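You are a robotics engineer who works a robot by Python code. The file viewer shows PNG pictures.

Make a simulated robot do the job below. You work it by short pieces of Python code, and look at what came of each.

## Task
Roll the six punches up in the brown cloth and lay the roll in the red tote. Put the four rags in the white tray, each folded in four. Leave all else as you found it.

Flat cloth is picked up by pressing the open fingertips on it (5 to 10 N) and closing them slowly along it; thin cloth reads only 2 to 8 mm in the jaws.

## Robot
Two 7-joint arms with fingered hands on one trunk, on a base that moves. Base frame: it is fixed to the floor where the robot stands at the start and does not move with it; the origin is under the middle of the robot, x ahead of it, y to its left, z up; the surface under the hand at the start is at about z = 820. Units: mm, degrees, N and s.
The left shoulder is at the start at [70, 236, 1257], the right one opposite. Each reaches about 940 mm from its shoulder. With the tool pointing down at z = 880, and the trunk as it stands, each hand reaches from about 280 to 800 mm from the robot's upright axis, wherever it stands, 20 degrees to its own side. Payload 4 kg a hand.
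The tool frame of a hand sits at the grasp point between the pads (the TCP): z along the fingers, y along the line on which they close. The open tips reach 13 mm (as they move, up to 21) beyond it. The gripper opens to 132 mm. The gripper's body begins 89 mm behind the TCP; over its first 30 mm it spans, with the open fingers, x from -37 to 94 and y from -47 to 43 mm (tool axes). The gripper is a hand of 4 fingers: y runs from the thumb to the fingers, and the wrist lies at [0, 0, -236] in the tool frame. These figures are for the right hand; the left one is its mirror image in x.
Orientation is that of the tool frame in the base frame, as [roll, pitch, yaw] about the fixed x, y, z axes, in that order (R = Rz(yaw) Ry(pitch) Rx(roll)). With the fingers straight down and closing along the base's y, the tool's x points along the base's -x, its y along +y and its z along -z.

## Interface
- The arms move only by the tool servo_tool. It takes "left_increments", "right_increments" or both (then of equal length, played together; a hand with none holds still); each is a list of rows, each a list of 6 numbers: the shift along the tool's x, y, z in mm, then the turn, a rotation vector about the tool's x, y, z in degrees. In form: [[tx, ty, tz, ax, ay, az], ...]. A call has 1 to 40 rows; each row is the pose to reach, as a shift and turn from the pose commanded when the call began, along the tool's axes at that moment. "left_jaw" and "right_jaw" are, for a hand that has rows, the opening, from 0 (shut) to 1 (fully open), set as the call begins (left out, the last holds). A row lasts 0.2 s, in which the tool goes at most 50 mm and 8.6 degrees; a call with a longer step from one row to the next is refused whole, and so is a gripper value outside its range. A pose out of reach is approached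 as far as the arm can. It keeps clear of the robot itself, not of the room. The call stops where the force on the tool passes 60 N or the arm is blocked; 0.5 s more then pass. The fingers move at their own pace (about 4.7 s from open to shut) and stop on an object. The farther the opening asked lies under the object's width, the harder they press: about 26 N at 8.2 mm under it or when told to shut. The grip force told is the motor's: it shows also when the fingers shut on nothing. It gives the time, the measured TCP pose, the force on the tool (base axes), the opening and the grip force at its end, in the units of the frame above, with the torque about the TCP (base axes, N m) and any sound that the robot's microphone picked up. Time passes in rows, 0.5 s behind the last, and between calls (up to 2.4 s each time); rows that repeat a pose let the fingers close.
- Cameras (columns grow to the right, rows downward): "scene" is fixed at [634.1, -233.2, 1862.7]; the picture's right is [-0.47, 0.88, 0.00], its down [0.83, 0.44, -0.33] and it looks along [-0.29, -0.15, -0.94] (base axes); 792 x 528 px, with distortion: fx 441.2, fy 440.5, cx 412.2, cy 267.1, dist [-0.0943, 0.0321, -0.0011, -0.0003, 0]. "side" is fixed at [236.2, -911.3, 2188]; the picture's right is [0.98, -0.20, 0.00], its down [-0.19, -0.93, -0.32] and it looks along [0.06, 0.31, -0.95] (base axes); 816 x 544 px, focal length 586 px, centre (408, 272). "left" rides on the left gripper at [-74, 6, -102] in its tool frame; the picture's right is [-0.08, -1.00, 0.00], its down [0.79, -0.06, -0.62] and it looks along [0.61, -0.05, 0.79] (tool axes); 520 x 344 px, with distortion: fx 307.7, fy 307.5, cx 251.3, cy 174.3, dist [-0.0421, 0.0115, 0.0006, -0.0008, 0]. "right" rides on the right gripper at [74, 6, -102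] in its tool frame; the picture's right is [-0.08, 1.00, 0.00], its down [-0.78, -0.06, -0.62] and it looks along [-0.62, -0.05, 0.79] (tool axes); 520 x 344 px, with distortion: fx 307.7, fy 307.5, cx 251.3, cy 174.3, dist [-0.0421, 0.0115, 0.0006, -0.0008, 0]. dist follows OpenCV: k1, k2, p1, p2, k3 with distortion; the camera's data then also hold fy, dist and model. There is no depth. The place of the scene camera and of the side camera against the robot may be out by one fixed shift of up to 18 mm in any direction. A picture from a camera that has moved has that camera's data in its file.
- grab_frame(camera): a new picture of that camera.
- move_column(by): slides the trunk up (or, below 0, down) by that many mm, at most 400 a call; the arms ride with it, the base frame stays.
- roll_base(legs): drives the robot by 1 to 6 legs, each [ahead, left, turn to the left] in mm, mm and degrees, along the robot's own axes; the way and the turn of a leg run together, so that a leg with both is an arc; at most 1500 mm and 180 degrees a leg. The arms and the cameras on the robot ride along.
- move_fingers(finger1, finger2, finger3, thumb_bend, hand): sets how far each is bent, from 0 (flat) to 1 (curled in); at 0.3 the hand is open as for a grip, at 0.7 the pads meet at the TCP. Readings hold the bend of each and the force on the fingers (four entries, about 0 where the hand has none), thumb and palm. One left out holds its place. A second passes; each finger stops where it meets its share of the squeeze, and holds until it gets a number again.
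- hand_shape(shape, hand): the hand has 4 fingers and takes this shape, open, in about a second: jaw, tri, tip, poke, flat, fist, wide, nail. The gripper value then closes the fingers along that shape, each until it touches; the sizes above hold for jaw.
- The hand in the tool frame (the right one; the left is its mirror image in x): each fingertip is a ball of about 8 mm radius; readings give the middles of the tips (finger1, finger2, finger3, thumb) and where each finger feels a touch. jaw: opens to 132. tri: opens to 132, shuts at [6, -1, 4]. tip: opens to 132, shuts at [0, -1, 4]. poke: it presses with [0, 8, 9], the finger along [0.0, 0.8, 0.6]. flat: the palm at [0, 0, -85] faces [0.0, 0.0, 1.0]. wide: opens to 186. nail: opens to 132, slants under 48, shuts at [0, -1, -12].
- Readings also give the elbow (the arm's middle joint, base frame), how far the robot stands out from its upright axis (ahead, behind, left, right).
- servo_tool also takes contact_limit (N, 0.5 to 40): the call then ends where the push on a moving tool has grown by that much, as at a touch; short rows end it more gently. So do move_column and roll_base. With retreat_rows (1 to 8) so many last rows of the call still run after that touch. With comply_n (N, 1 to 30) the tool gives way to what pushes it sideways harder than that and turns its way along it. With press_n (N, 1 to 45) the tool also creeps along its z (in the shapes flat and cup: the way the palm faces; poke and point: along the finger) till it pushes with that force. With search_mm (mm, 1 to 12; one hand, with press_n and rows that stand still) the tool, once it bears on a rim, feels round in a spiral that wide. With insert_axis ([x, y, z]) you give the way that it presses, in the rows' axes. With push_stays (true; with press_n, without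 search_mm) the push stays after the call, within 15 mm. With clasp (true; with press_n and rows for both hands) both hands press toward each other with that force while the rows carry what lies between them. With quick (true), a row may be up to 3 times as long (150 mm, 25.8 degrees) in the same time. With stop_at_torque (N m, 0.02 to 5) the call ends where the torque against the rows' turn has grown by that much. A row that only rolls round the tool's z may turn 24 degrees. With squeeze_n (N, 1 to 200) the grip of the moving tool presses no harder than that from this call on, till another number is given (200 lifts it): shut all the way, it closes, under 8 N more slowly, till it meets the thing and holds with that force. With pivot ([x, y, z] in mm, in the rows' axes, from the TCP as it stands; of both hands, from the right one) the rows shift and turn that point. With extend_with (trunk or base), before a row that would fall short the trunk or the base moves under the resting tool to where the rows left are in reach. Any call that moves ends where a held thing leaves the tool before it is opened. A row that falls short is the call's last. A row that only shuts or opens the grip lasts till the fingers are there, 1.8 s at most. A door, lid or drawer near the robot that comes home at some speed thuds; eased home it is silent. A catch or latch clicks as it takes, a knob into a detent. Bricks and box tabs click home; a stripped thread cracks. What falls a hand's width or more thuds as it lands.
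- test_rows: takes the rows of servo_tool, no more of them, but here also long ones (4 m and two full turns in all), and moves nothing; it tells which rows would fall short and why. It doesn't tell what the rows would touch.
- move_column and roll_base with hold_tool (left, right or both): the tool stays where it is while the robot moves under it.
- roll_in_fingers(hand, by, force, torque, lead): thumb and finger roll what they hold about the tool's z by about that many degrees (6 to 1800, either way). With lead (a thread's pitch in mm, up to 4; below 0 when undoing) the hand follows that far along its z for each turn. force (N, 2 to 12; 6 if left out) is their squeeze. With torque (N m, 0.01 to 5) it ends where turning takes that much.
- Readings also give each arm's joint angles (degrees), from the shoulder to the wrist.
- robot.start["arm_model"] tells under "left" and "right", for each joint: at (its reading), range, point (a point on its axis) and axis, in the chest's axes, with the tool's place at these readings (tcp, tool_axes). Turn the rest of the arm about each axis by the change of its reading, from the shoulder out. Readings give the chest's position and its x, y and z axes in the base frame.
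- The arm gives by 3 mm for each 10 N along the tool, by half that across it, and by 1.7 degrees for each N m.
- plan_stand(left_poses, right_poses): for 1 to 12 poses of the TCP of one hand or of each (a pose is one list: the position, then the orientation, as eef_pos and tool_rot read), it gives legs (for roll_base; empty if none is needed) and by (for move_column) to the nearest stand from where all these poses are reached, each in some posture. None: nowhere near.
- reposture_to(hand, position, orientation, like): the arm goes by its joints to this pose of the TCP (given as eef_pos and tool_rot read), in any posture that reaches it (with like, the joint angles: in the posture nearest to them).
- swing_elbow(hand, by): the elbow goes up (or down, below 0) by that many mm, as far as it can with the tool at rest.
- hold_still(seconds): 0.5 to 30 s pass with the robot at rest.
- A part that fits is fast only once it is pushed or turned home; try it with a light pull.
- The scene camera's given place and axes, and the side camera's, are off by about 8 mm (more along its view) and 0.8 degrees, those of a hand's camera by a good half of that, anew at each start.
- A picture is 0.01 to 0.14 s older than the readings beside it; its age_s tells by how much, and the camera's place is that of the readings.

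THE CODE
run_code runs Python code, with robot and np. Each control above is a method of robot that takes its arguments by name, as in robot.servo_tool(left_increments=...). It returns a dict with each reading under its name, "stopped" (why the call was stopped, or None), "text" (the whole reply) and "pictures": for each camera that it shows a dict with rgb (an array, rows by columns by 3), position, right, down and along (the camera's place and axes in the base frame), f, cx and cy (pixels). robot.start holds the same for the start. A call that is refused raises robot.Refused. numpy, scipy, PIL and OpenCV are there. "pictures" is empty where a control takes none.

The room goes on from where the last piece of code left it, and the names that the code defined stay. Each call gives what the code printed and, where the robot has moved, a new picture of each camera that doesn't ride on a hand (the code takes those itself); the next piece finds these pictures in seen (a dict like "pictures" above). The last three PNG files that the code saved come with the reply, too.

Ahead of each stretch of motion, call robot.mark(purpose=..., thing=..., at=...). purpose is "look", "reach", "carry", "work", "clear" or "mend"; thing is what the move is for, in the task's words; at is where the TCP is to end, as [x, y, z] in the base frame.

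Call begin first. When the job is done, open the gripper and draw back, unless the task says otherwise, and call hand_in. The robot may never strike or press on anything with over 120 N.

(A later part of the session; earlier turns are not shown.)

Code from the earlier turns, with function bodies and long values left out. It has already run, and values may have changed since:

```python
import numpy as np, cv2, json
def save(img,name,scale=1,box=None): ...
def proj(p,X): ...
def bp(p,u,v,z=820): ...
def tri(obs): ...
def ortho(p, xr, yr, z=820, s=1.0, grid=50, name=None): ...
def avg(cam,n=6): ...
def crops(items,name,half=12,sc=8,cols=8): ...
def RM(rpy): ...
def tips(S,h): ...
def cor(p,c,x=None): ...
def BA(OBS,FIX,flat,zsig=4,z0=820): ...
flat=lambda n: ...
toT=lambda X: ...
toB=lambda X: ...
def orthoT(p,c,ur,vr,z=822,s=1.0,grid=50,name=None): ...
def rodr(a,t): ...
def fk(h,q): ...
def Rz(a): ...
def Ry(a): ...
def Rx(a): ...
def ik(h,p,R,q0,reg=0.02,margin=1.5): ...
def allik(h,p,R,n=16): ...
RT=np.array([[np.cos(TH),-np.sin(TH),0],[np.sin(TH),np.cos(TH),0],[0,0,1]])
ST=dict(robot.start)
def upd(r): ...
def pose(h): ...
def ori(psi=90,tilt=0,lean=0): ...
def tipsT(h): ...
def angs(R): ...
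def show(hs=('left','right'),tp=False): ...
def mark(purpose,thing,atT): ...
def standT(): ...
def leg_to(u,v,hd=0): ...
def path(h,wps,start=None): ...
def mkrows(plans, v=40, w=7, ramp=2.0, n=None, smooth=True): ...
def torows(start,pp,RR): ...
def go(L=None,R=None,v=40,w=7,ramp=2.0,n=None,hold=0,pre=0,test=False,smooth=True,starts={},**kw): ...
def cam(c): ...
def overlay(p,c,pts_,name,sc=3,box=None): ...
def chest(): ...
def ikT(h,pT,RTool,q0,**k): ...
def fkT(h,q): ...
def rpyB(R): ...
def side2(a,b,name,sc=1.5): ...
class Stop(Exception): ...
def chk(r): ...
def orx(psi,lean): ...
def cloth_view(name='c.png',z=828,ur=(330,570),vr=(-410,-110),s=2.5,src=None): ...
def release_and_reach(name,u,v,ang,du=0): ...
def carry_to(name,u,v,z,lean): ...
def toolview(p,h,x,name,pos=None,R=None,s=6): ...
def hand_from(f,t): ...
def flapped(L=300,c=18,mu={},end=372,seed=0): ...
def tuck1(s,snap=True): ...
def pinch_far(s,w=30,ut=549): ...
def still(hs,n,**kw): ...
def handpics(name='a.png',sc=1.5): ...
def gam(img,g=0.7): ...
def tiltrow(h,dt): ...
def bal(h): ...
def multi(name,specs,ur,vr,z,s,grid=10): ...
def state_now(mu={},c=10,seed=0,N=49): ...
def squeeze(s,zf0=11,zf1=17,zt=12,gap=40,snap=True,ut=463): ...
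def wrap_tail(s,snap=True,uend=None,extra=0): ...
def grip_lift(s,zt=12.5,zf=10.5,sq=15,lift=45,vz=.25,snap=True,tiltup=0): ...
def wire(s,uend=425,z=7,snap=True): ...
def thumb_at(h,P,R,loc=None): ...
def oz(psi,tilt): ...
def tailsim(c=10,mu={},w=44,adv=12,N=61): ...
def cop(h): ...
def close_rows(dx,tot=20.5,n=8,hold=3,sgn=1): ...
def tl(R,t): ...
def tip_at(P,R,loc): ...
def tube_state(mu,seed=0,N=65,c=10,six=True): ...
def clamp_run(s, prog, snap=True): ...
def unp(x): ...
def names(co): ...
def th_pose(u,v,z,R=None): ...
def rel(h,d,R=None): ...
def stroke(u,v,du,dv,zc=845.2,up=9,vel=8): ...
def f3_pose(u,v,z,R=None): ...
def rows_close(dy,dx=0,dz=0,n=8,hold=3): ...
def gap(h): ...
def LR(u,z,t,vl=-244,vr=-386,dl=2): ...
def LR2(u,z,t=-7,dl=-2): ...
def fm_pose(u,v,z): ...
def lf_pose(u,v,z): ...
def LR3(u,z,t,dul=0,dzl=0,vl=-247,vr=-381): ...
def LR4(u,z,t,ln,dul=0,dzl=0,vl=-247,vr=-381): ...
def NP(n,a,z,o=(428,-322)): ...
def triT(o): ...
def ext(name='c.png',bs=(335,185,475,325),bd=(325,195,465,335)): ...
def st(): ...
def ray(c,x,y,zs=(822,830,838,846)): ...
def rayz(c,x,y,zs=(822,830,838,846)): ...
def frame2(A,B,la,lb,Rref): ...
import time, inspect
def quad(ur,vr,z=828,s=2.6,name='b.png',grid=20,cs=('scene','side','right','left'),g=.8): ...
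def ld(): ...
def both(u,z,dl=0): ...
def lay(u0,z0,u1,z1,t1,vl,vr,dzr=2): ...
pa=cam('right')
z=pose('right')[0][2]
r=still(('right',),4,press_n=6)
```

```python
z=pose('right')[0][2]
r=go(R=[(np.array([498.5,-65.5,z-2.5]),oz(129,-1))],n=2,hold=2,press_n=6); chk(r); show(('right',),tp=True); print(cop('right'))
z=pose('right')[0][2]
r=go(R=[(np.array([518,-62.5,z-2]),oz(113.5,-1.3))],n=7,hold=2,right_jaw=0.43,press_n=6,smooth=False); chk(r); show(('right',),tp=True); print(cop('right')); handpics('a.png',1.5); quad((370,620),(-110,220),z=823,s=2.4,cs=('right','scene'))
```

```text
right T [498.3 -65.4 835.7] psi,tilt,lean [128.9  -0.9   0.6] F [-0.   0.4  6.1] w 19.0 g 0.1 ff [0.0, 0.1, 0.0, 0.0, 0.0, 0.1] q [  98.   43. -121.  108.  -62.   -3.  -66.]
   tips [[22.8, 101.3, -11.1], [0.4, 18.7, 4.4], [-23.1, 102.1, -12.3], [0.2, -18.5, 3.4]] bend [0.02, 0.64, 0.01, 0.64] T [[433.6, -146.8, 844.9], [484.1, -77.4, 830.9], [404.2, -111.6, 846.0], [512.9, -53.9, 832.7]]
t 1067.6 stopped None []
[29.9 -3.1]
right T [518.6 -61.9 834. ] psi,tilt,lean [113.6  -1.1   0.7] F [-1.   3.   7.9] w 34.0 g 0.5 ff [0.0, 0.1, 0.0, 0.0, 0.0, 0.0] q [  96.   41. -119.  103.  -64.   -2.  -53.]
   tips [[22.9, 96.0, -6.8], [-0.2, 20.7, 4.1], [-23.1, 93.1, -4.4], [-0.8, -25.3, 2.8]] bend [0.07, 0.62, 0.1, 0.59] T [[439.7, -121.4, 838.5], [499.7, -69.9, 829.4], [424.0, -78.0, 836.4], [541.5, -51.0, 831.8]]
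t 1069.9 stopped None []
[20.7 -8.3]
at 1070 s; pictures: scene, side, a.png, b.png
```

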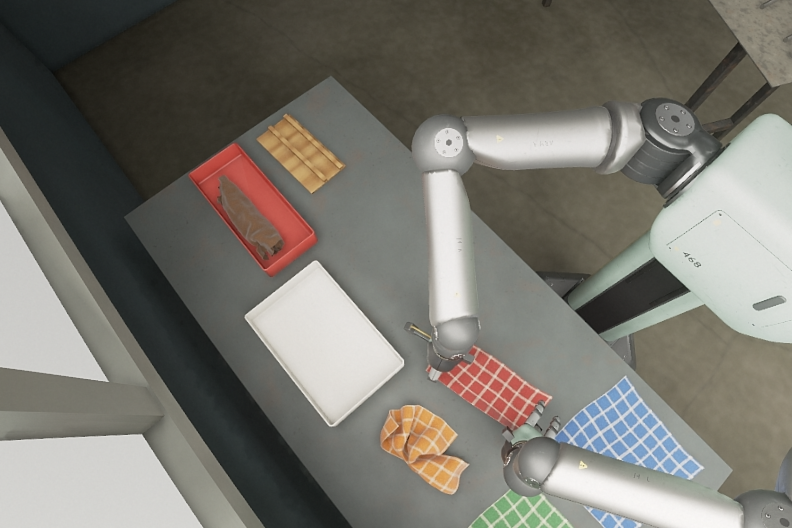

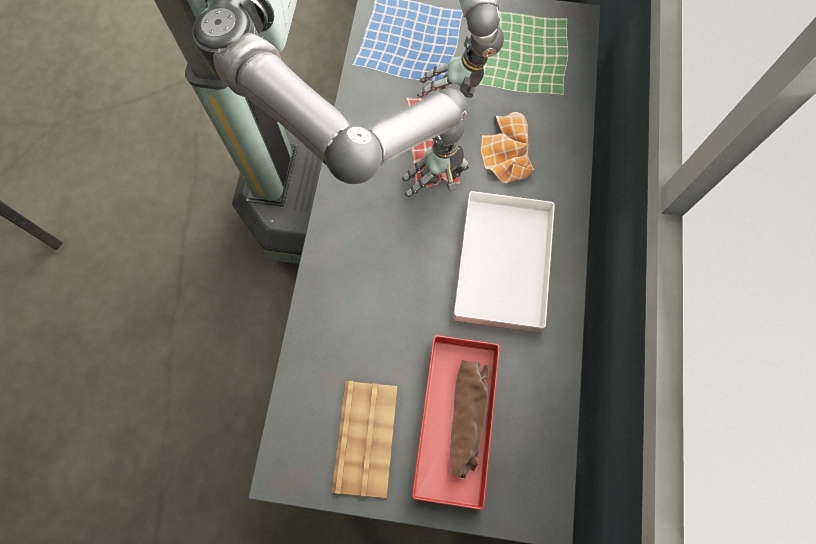

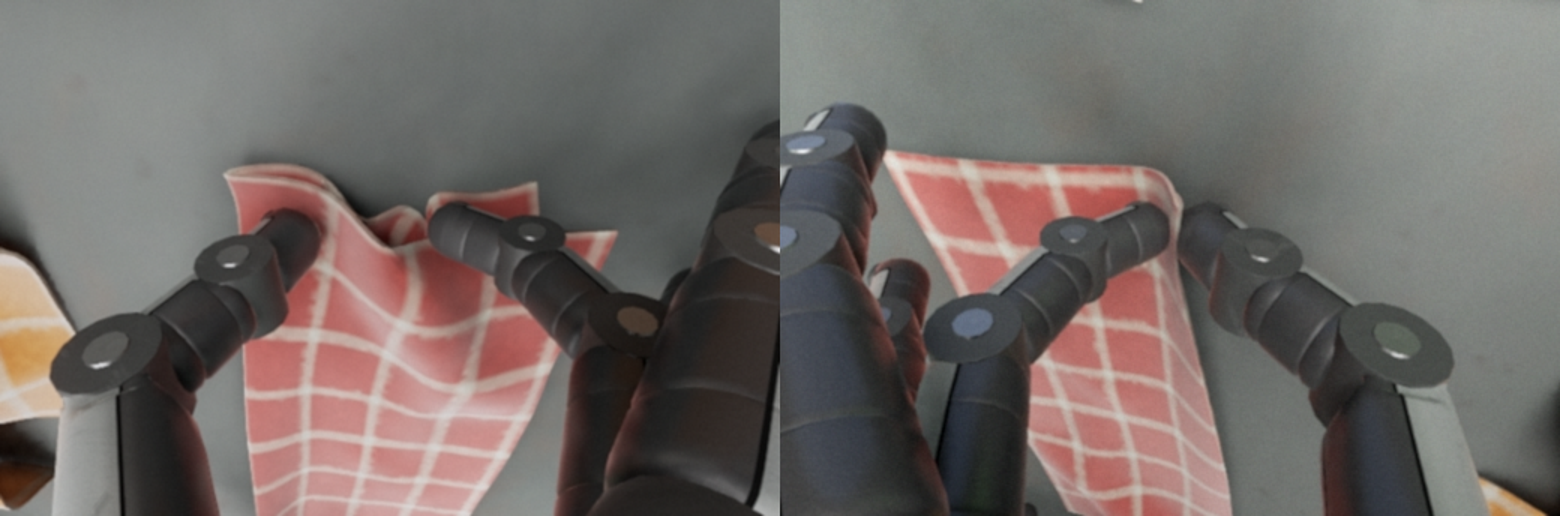

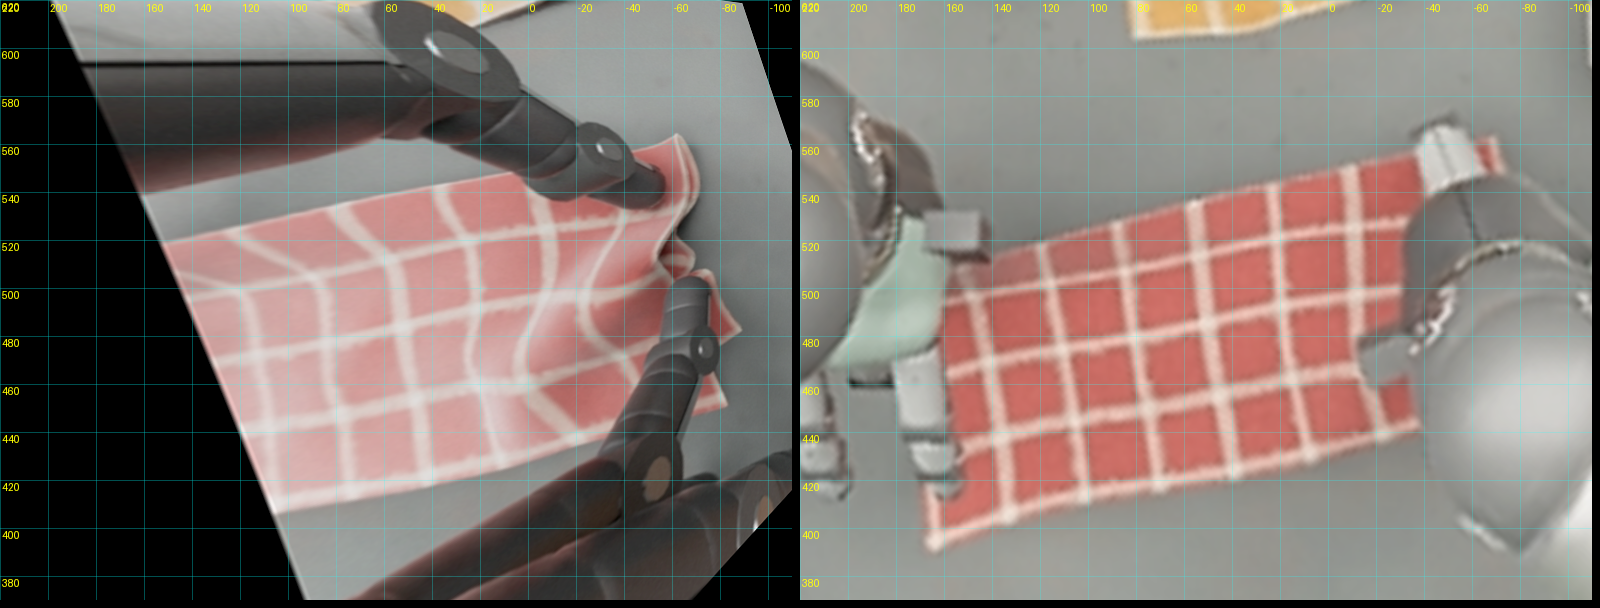

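```python
r=robot.grab_frame(camera='right'); print(r['text'][:1500])
save(r['pictures']['right']['rgb'],'a.png',2.5)
```

```text
taken
at 1070 s; pictures: a.png
```

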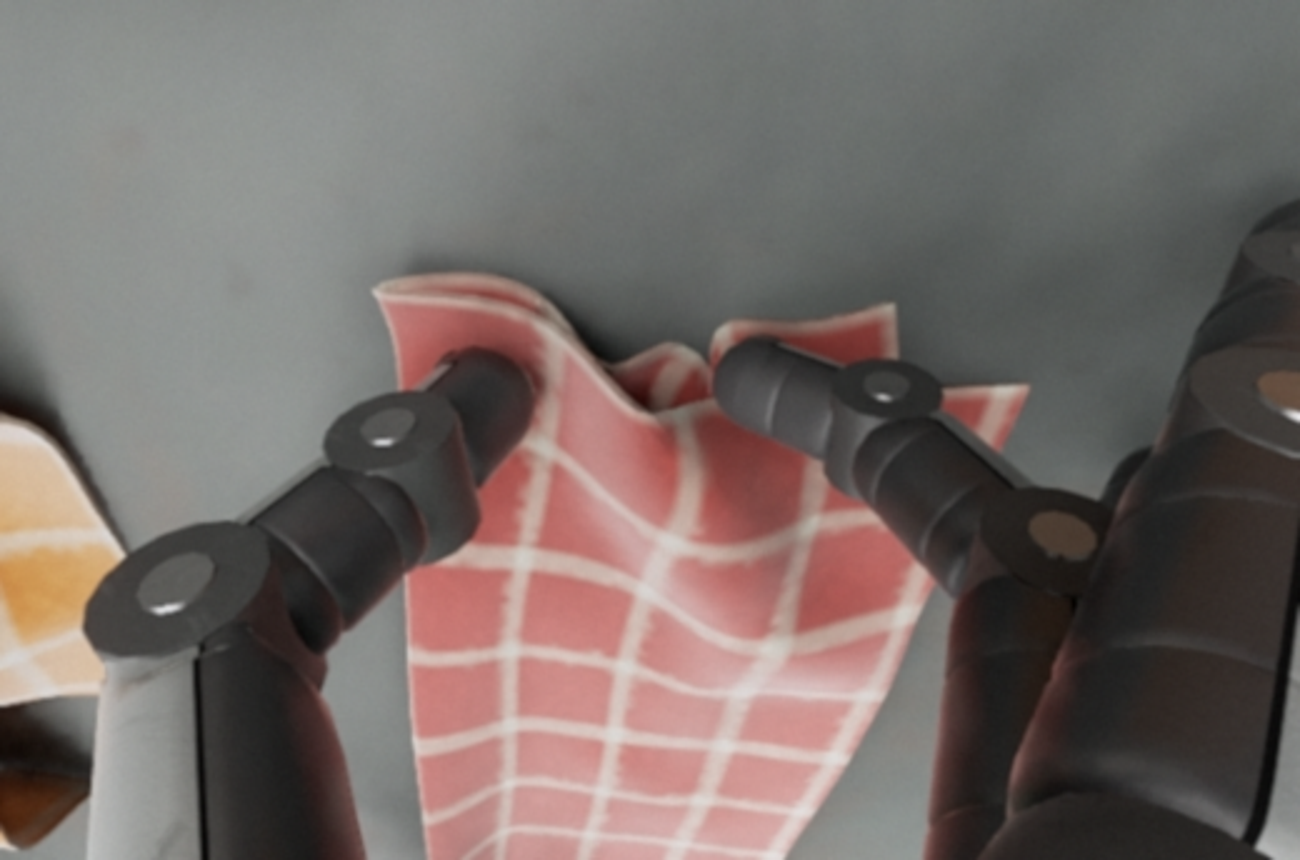

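```python
f=tipsT('right')[1]; loc=np.array(ST['right_fingertips'][1])
Ra=oz(113.5,-6)
W=[(tip_at([f[0]-2,f[1]-1,829.5],Ra,loc),Ra),(tip_at([f[0]-22,f[1]-8,829.5],Ra,loc),Ra),(tip_at([f[0]-48,f[1]-16,829.5],Ra,loc),Ra)]
print([w[0].round(1) for w in W], 'parked z',[(w[0]+Ra@np.array(ST['right_fingertips'][2]))[2].round(1) for w in W])
Ra=oz(113.5,-3.5)
W=[(tip_at([f[0]-2,f[1]-1,830],Ra,loc),Ra),(tip_at([f[0]-22,f[1]-8,830],Ra,loc),Ra),(tip_at([f[0]-48,f[1]-16,830],Ra,loc),Ra)]
print([w[0].round(1) for w in W], 'parked z',[(w[0]+Ra@np.array(ST['right_fingertips'][2]))[2].round(1) for w in W],'thumb',(W[0][0]+Ra@np.array(ST['right_fingertips'][3])).round(1))
```

```text
[array([516.2, -63.1, 835.7]), array([496.2, -70.1, 835.7]), array([470.2, -78.1, 835.7])] parked z [np.float64(830.4), np.float64(830.4), np.float64(830.4)]
[array([516.5, -63. , 835.4]), array([496.5, -70. , 835.4]), array([470.5, -78. , 835.4])] parked z [np.float64(834.1), np.float64(834.1), np.float64(834.1)] thumb [539.5 -52.1 834.1]
at 1070 s; pictures: none, as the robot has not moved
```

```python
Ra=oz(113.5,-5.5)
W=[(tip_at([f[0]-2,f[1]-1,829.8],Ra,loc),Ra),(tip_at([f[0]-22,f[1]-8,829.8],Ra,loc),Ra),(tip_at([f[0]-44,f[1]-14,829.8],Ra,loc),Ra),(tip_at([f[0]-50,f[1]-17,842],Ra,loc),Ra),(tip_at([f[0]-52,f[1]-12,875],Ra,loc),oz(118,-3))]
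r=go(R=W,v=9); chk(r); show(('right',),tp=True); handpics('a.png',1.5); quad((370,620),(-130,220),z=823,s=2.3,cs=('right','scene'))
```

```text
right T [465.4 -74.9 878.5] psi,tilt,lean [117.7  -2.9   1.2] F [-0.4  0.6  1.2] w 57.1 g 0.2 ff [0.0, 0.1, 0.1, 0.1, 0.0, 0.1] q [ 101.   50. -117.  120.  -68.   -6.  -51.]
   tips [[22.2, 99.7, -10.4], [-0.2, 36.3, 4.6], [-23.1, 103.4, -11.6], [0.3, -37.7, 3.0]] bend [0.03, 0.53, 0.01, 0.53] T [[387.0, -141.1, 883.6], [433.4, -91.5, 871.9], [362.7, -102.7, 884.4], [499.0, -57.6, 877.5]]
t 1073.0 stopped None []
at 1073 s; pictures: scene, side, a.png, b.png
```

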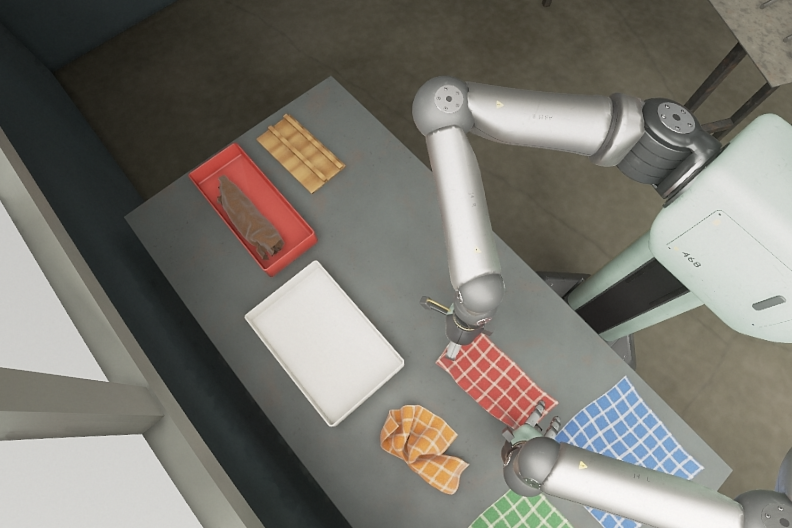

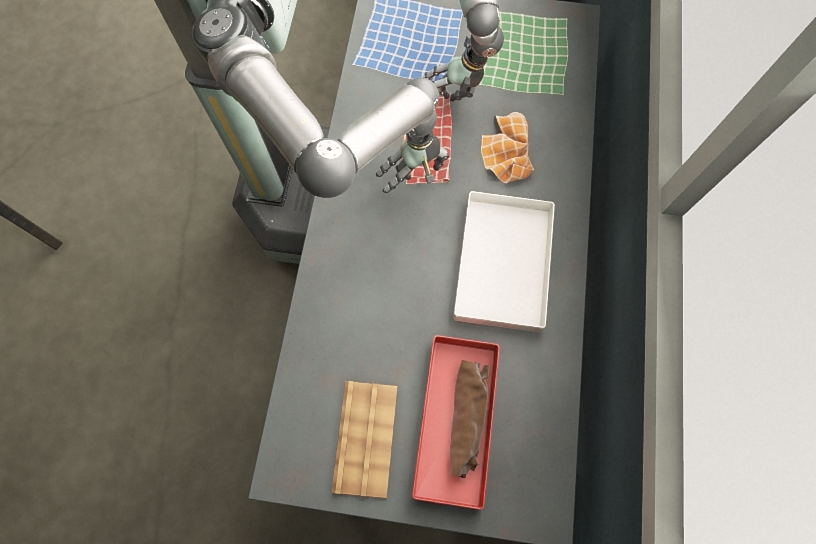

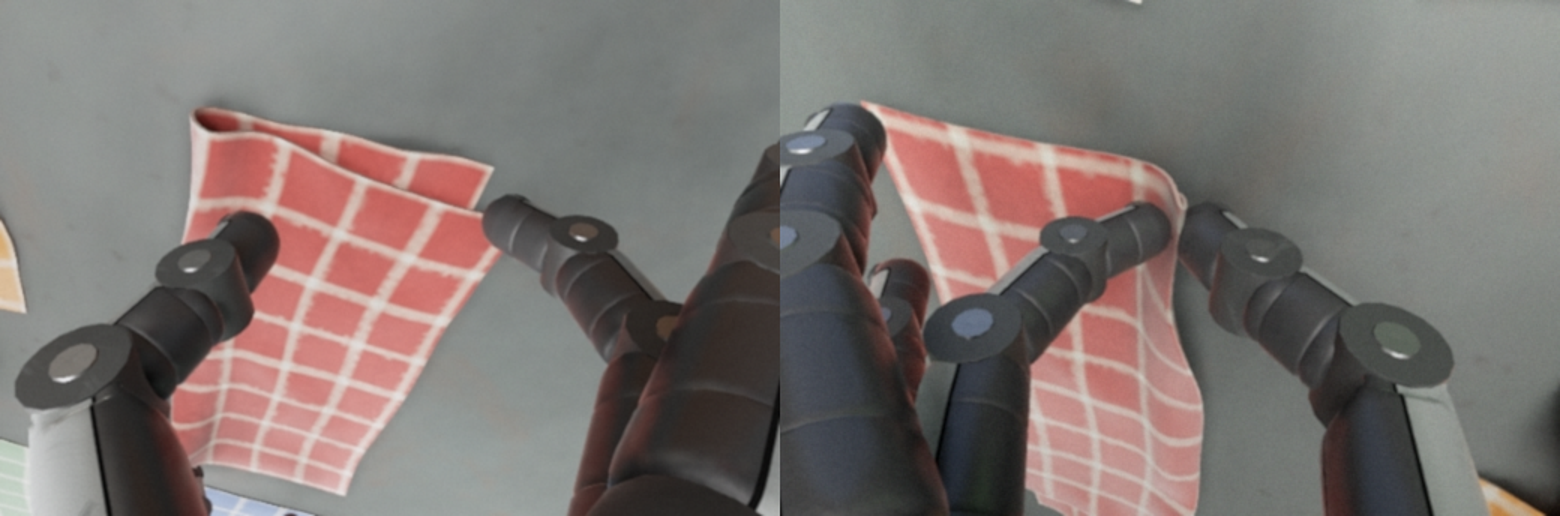

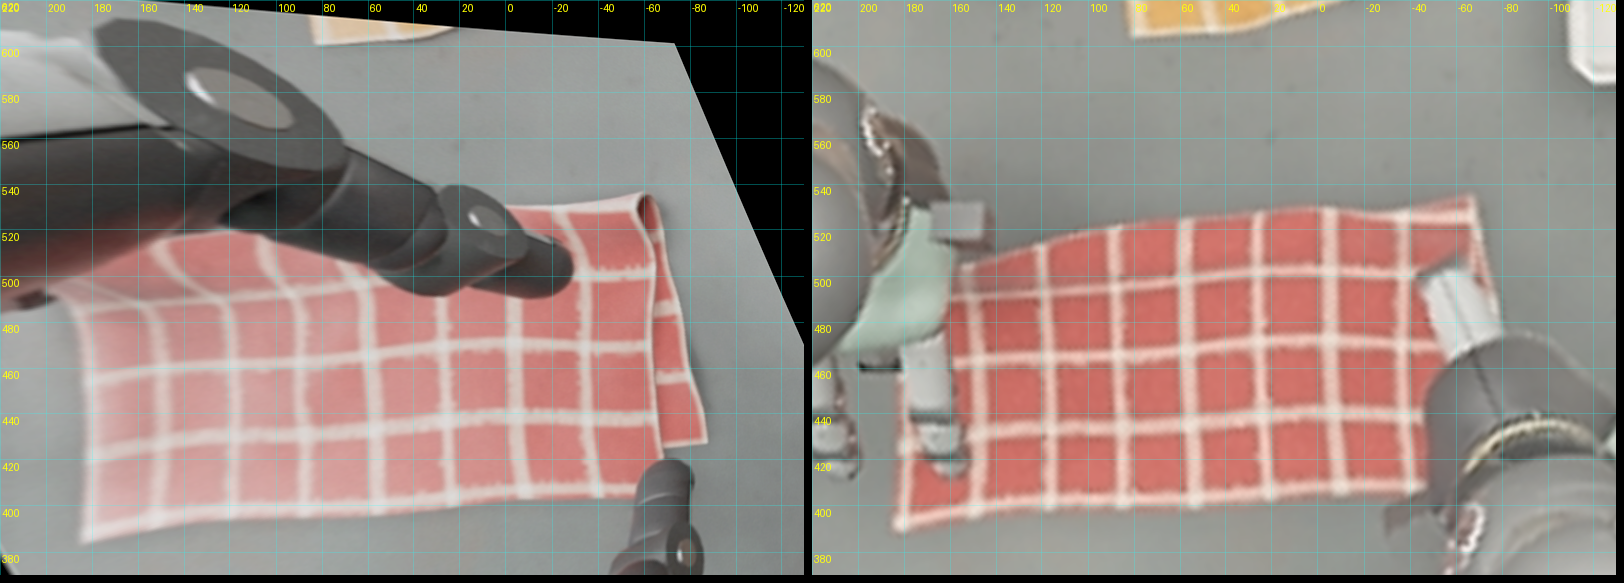

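```python
def pair(c,a,s,z,lean=15,tilt=2,dzr=2):
    d=Rz(a)@np.array([0,s/2,0]); c=np.array([c[0],c[1],z],float)
    return (c+d,Rz(a)@Rx(-lean)@oz(90,tilt)),(c-d+[0,0,dzr],Rz(a)@Rx(lean)@oz(90,tilt))
for ln in (12,18):
    a=pair((470,55),-45,200,900,ln); b=pair((470,55),-90,86,880,ln); c=pair((470,55),-90,86,835,ln)
    go(L=[a[0],b[0],c[0]],R=[a[1],b[1],c[1]],v=45,w=8,test=True)
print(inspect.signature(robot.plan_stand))
from scipy.spatial.transform import Rotation as Ro
def bpose(p): 
    Rb=RT@p[1] if np.allclose(RT@np.array([1.,0,0]),toB([1.,0,0])) else RT.T@p[1]
    return list(map(float,toB(p[0])))+list(map(float,Ro.from_matrix(Rb).as_euler('xyz',degrees=True)))
print(bpose(pose('left')),ST['left_eef_pos'],ST['left_tool_rot'])
# tray poses as they would be from a stand straight before the tray: shift by +440 in v
for u in (700,735,760):
  for t in (0,8):
    a=pair((u,-335+440),0,86,845,15,t); m=pair((560,105),0,120,900,15,0)
    print(u,t,end=' '); r=robot.test_rows(**{h+'_increments':torows(pose(h),np.array([m[i][0],a[i][0]]),[m[i][1],a[i][1]]) for i,h in enumerate(('left','right'))}); print(r['text'][:260].split('left fingertips')[0])
```

```text
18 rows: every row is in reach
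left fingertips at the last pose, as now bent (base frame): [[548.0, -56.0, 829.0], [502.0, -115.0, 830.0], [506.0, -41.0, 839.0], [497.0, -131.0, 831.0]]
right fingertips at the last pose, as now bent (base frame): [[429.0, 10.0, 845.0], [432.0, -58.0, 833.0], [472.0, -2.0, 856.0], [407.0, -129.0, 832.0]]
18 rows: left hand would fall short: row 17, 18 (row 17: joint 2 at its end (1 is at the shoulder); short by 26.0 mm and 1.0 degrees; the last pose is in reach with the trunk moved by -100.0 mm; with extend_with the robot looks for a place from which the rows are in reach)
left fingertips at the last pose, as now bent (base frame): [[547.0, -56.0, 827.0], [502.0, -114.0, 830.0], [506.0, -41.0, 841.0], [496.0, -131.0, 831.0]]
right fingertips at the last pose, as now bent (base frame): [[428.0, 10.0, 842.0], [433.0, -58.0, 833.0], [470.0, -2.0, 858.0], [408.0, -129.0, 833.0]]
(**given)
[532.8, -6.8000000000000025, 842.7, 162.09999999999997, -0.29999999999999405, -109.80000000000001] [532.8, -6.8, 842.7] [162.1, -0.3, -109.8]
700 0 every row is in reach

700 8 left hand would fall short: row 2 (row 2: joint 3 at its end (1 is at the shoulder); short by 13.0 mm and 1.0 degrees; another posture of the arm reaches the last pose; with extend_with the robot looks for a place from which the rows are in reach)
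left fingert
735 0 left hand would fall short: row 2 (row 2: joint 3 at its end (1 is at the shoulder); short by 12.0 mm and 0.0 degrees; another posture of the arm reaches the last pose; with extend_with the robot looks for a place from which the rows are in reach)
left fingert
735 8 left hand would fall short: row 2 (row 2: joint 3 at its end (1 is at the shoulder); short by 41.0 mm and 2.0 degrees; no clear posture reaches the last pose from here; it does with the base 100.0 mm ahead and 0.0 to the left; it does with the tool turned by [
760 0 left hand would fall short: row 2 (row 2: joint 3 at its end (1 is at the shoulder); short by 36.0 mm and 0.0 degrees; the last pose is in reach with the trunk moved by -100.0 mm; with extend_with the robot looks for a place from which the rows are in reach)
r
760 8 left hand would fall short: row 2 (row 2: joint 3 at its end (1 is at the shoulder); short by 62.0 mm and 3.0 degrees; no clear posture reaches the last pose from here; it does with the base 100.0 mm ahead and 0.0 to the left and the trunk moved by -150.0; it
at 1073 s; pictures: scene, side
```

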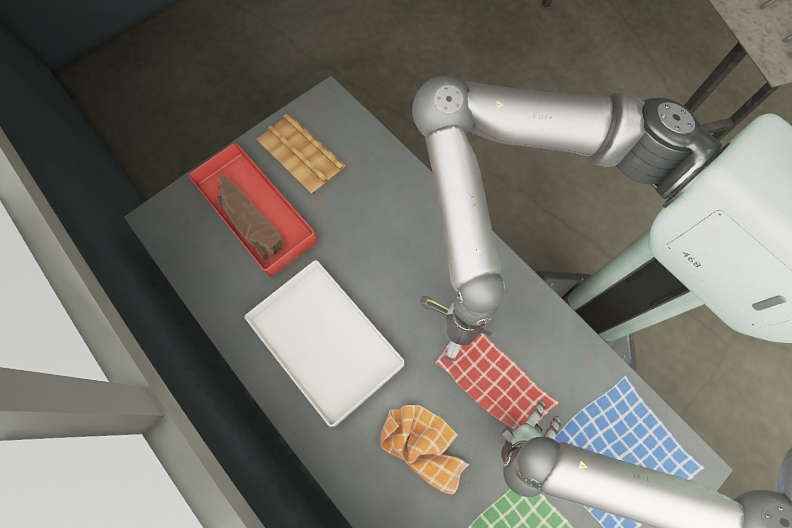

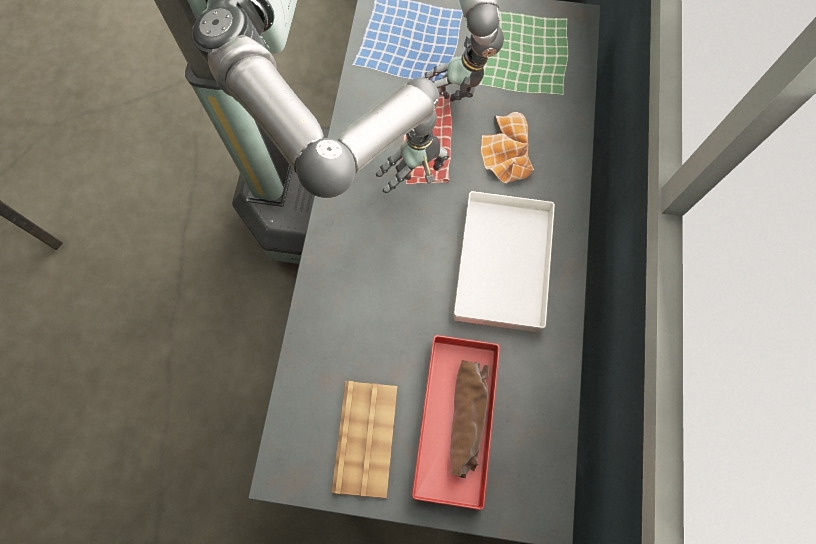

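```python
mark('clear','red rag: let go of the first fold',[510,174,868])
r=go(L=[(np.array([507,175,844.]),oz(90,16)),(np.array([511,175,851.]),oz(88,12))],n=4,hold=1,left_jaw=0.15); chk(r)
a=pair((470,55),-50,190,893,12); b=pair((470,55),-90,90,875,12)
Lw=[(np.array([512,170,875.]),oz(80,6)),a[0],b[0]]; Rw=[(np.array([455,-60,885.]),oz(100,0)),a[1],b[1]]
mark('reach','red rag: middle of the strip',[427,55,837])
r=go(L=Lw,R=Rw,v=35,w=8,left_jaw=0.33,right_jaw=0.33,hold=1); chk(r); show(tp=True); handpics('a.png',1.5); quad((370,570),(-110,220),z=825,s=2.4)
```

```text
left T [514.2  54.7 874.6] psi,tilt,lean [-0.6 12.1  2.3] F [-0.1 -0.1  0.3] w 43.5 g 0.1 ff [0.0, 0.0, 0.1, 0.1, 0.0, 0.0] q [ 100.  -20. -128.   58.  -61.   41.  -98.]
   tips [[-22.9, 102.4, -11.9], [-0.4, 30.5, 5.1], [23.5, 101.9, -11.7], [-0.9, -30.8, 4.1]] bend [0.01, 0.57, 0.01, 0.57] T [[540.1, 156.5, 885.3], [513.8, 85.4, 870.7], [494.6, 156.1, 894.8], [513.9, 24.1, 869.2]]
right T [424.7  54.9 876.7] psi,tilt,lean [  0.9 -11.5   2. ] F [-0.7  0.3  1.3] w 43.2 g 0.1 ff [0.0, 0.0, 0.1, 0.0, 0.0, 0.0] q [  97.   30. -113.  130.  -70.  -20.   96.]
   tips [[22.7, 98.4, -8.7], [0.4, 29.0, 5.1], [-23.1, 100.9, -9.9], [0.3, -30.9, 2.9]] bend [0.03, 0.57, 0.02, 0.57] T [[399.2, 152.7, 883.9], [424.9, 84.1, 872.6], [443.8, 155.6, 894.3], [425.5, 24.1, 872.8]]
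t 1078.1 stopped None []
at 1078 s; pictures: scene, side, a.png, b.png
```

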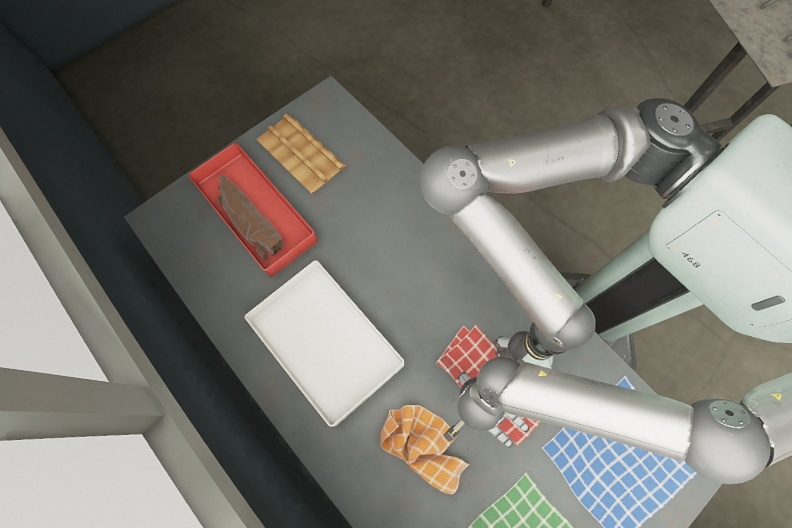

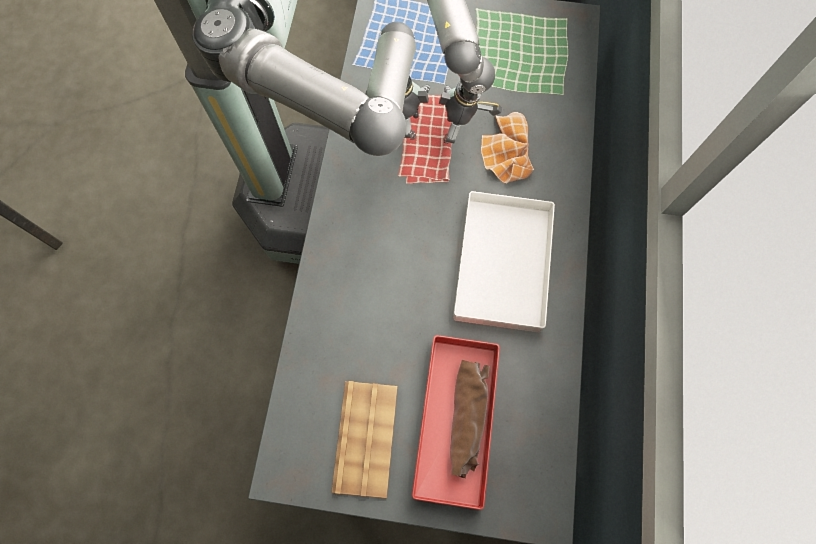

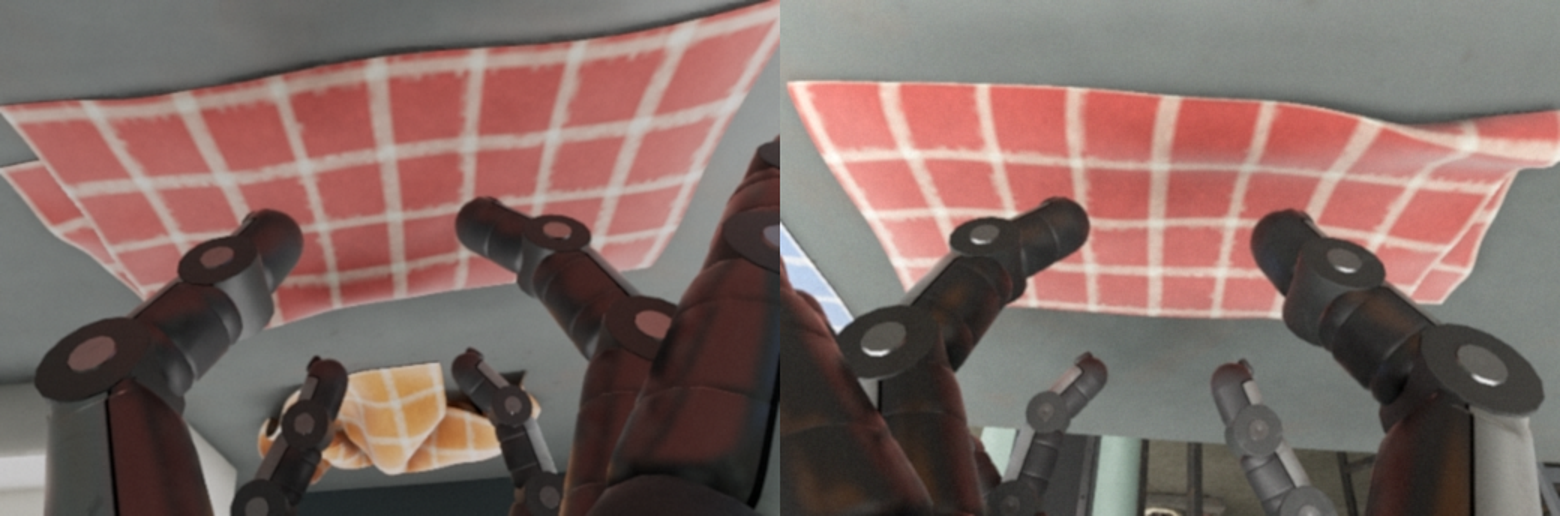

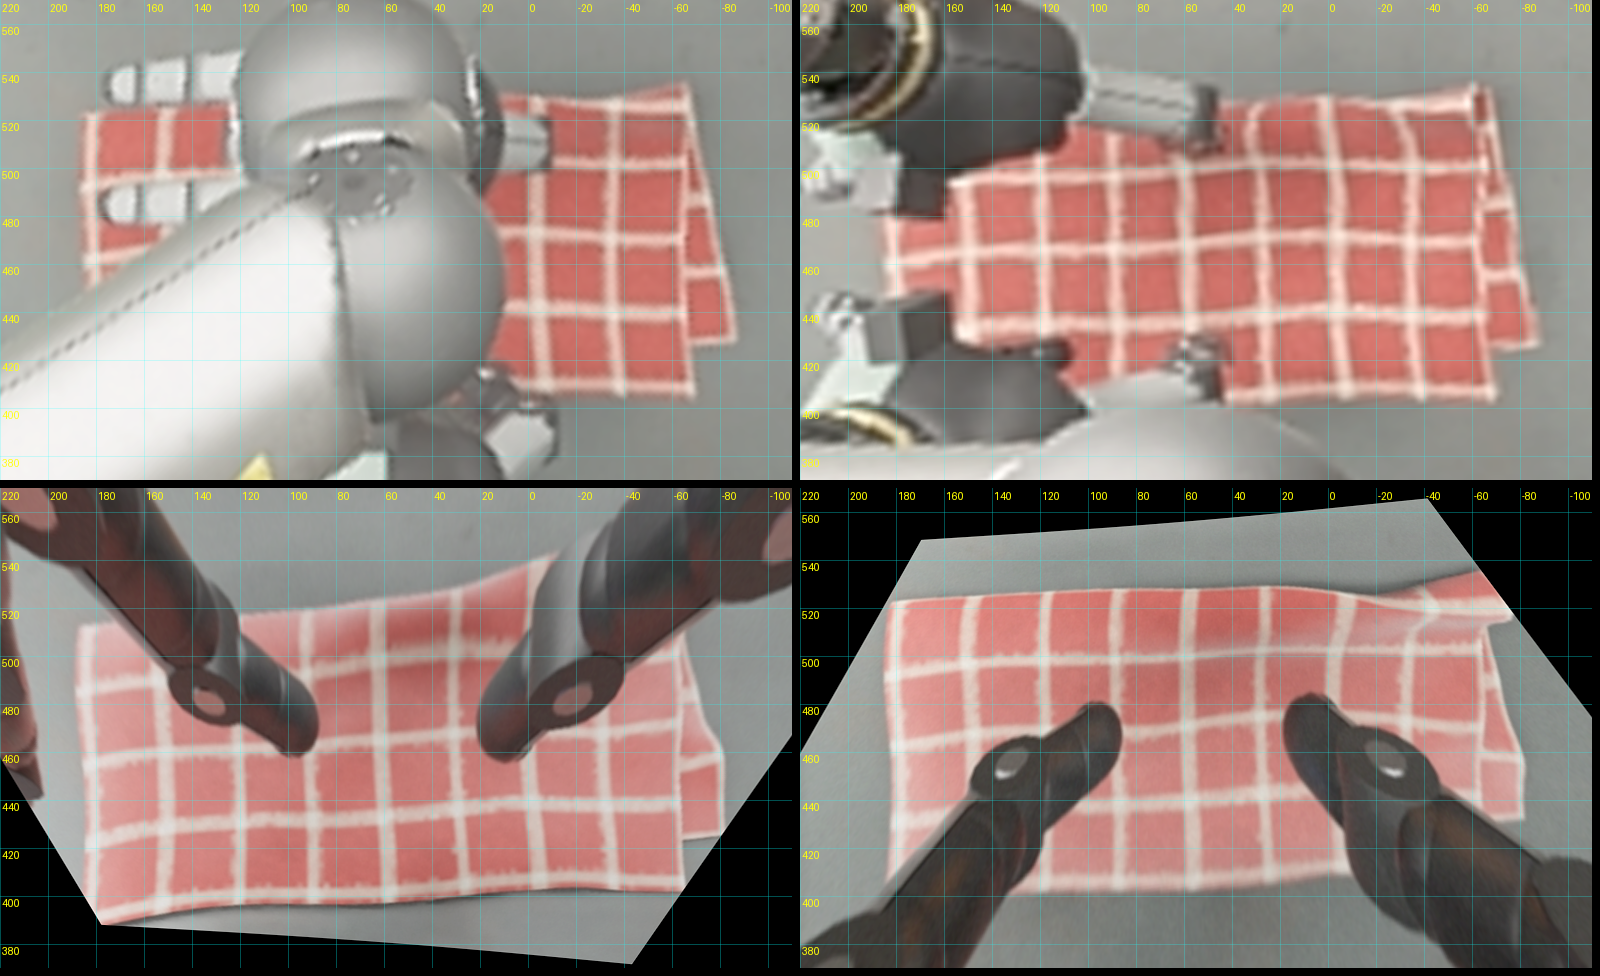

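```python
b=pair((469.5,56),-90,88,835,12,tilt=1.5)
Lw=[(b[0][0]+[0,2,0],b[0][1])]; Rw=[(b[1][0]+[0,-2,0],b[1][1])]
r=go(L=Lw,R=Rw,v=12); chk(r)
mark('work','red rag: pinch the middle of the strip',Rw[0][0])
r=still(('left','right'),5,press_n=8); show(tp=True); print(cop('left'),cop('right')); handpics('a.png',1.5)
```

```text
left T [513.5  58.3 833.2] psi,tilt,lean [-0.4 11.6  1. ] F [0.5 0.1 9.9] w 43.2 g 0.1 ff [0.0, 0.0, 0.1, 0.1, 0.1, 0.1] q [  92.  -19. -126.   54.  -64.   33. -104.]
   tips [[-22.9, 102.4, -11.9], [-0.4, 30.5, 5.1], [23.5, 101.9, -11.7], [0.0, -31.0, 3.3]] bend [0.01, 0.57, 0.01, 0.57] T [[539.0, 160.4, 841.8], [513.1, 88.9, 828.6], [493.5, 160.1, 851.0], [512.6, 27.4, 829.5]]
right T [425.9  54.2 835.8] psi,tilt,lean [ -0.2 -12.2   0.9] F [-1.9  0.6  9.6] w 42.5 g 0.1 ff [0.0, 0.0, 0.1, 0.0, 0.4, 0.0] q [  92.   29. -117.  125.  -68.  -26.   94.]
   tips [[23.3, 102.6, -11.1], [0.4, 29.0, 5.1], [-23.1, 100.9, -9.9], [0.0, -31.4, 3.8]] bend [0.0, 0.57, 0.02, 0.57] T [[401.1, 156.7, 843.5], [426.7, 83.3, 831.2], [446.7, 154.7, 852.1], [426.6, 22.8, 831.6]]
t 1081.4 stopped None []
[ -8.  -32.2] [ -3.7 -35.8]
at 1081 s; pictures: scene, side, a.png
```

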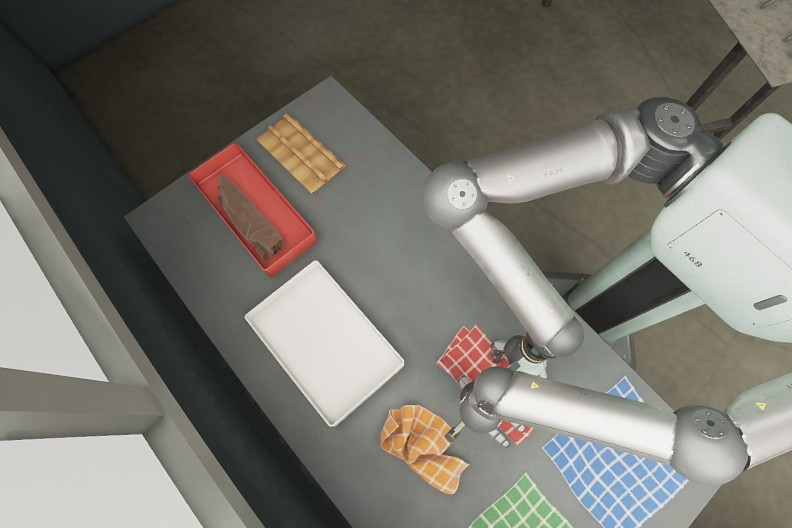

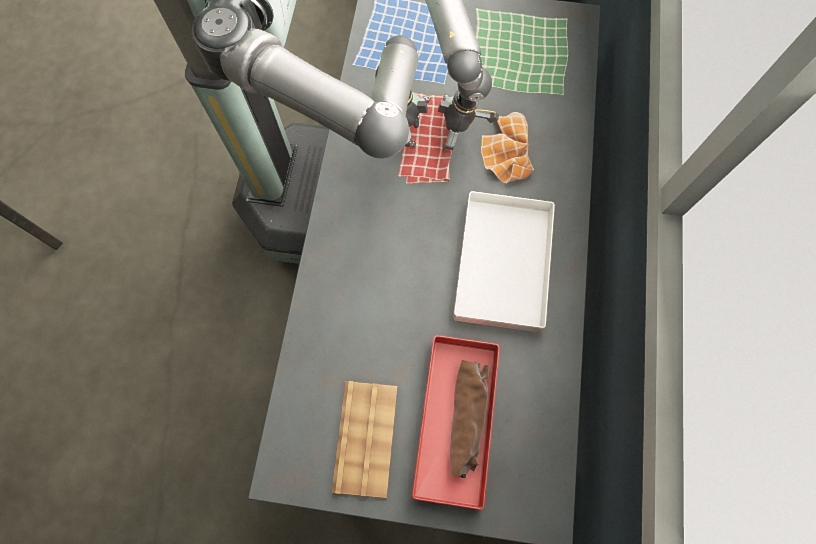

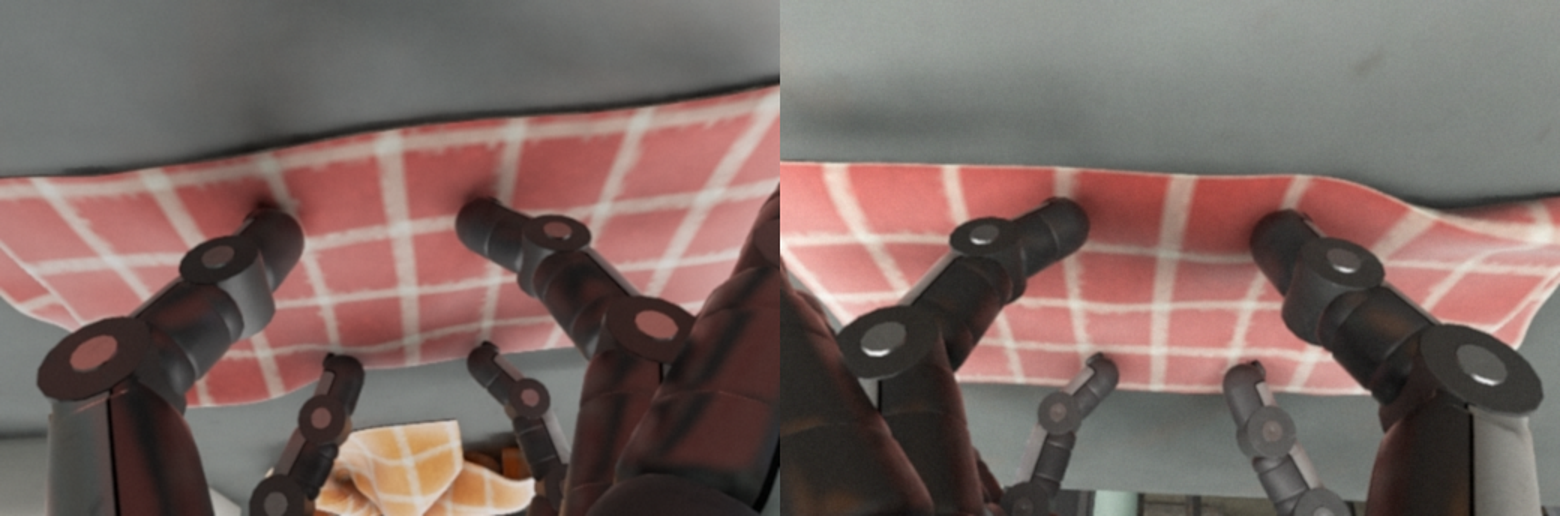

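```python
def tiltrows(d,n,hold): return [[0,0,0,d*min(1,(i+1)/n),0,0] for i in range(n+hold)]
# sign check: rotation about tool x by +d lowers the finger side?
Rt=pose('left')[1]; print((Rt@Ro.from_rotvec([np.radians(2),0,0]).as_matrix()@np.array([0,30,5])-Rt@np.array([0,30,5])).round(2))
upd(robot.servo_tool(left_increments=tiltrows(2.0,2,2),right_increments=tiltrows(2.2,2,2),press_n=8)); show(tp=True); print(cop('left'),cop('right'))
```

```text
[-0.21 -0.18 -1.03]
left T [513.4  58.9 833. ] psi,tilt,lean [ 0.1 11.5 -0.5] F [0.6 0.7 7.2] w 44.5 g 0.0 ff [0.1, 0.0, 0.0, 0.1, 0.0, 0.0] q [  92.  -17. -124.   57.  -63.   31. -102.]
   tips [[-22.9, 102.4, -11.9], [0.5, 29.2, 4.9], [23.5, 101.9, -11.7], [0.1, -31.7, 4.0]] bend [0.01, 0.57, 0.01, 0.57] T [[538.0, 161.4, 839.2], [511.9, 88.0, 828.0], [492.5, 160.9, 848.3], [512.6, 27.2, 829.4]]
right T [426.5  54.8 835.4] psi,tilt,lean [ -0.2 -12.4  -0.4] F [-0.4  0.9  6.4] w 44.5 g 0.1 ff [0.0, 0.0, 0.1, 0.0, 0.0, 0.0] q [  92.   27. -117.  125.  -69.  -26.   96.]
   tips [[23.2, 101.0, -10.7], [0.4, 29.0, 5.1], [-23.5, 101.3, -11.1], [0.7, -32.0, 4.0]] bend [0.02, 0.57, 0.02, 0.56] T [[401.9, 155.9, 840.2], [427.3, 83.8, 830.1], [447.4, 156.2, 850.6], [426.6, 22.8, 831.6]]
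t 1082.4 stopped None []
[-9.2 14.2] [-10.7  -9.4]
at 1082 s; pictures: scene, side
```

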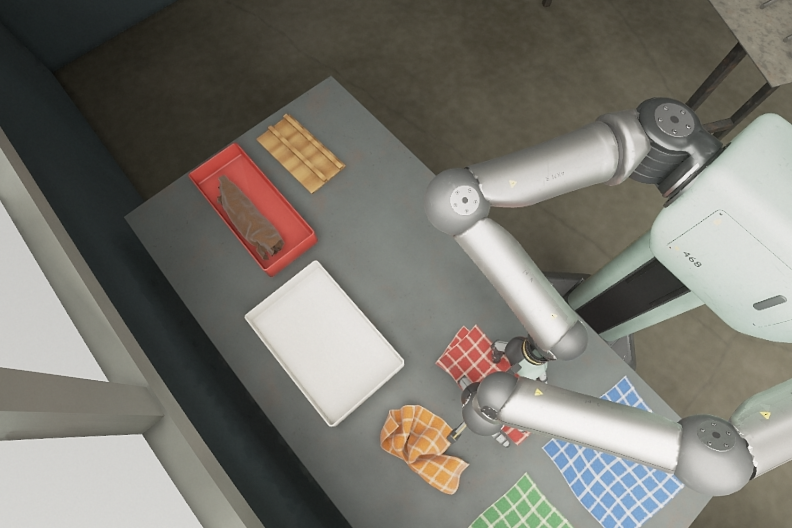

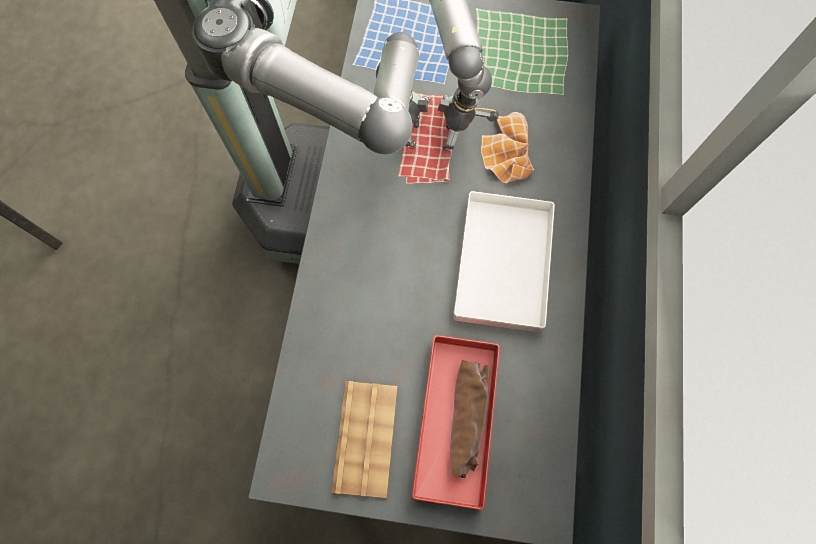

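```python
r=still(('left','right'),12,press_n=8,squeeze_n=10,left_jaw=0,right_jaw=0); chk(r); show(tp=True); st(); handpics('a.png',1.5)
```

```text
left T [513.   57.8 833.2] psi,tilt,lean [ 0.  11.6 -0.6] F [-1.3 -1.   7.4] w 1.7 g 10.4 ff [0.5, 0.0, 0.0, 0.0, 0.0, 0.0] q [  92.  -17. -124.   57.  -63.   32. -102.]
   tips [[-22.6, 79.4, 3.1], [0.5, 9.5, 5.4], [23.4, 86.0, -0.1], [0.7, -9.1, 3.3]] bend [0.25, 0.69, 0.17, 0.7] T [[534.5, 137.1, 824.8], [511.5, 67.3, 827.9], [490.1, 143.8, 837.1], [511.7, 48.7, 830.2]]
right T [427.   54.9 835.8] psi,tilt,lean [ -0.1 -12.4  -0.2] F [0.5 0.3 8.7] w 2.7 g 9.4 ff [0.0, 0.0, 0.0, 0.1, 0.0, 0.1] q [  92.   27. -116.  125.  -69.  -26.   95.]
   tips [[23.9, 82.7, 1.5], [0.3, 10.1, 5.1], [-23.3, 87.0, 0.1], [-0.2, -9.7, 3.0]] bend [0.21, 0.69, 0.16, 0.7] T [[404.1, 137.6, 828.9], [427.8, 65.0, 830.7], [449.9, 141.8, 840.4], [427.8, 45.2, 832.9]]
t 1087.4 stopped None []
R [427.  55. 836.] [0.5 0.3 8.7] 19.9 | L [-1.3 -1.   7.4] 18.7 10.4 [[535.0, 825.0], [511.0, 828.0], [490.0, 837.0], [512.0, 830.0]]
at 1087 s; pictures: scene, side, a.png
```

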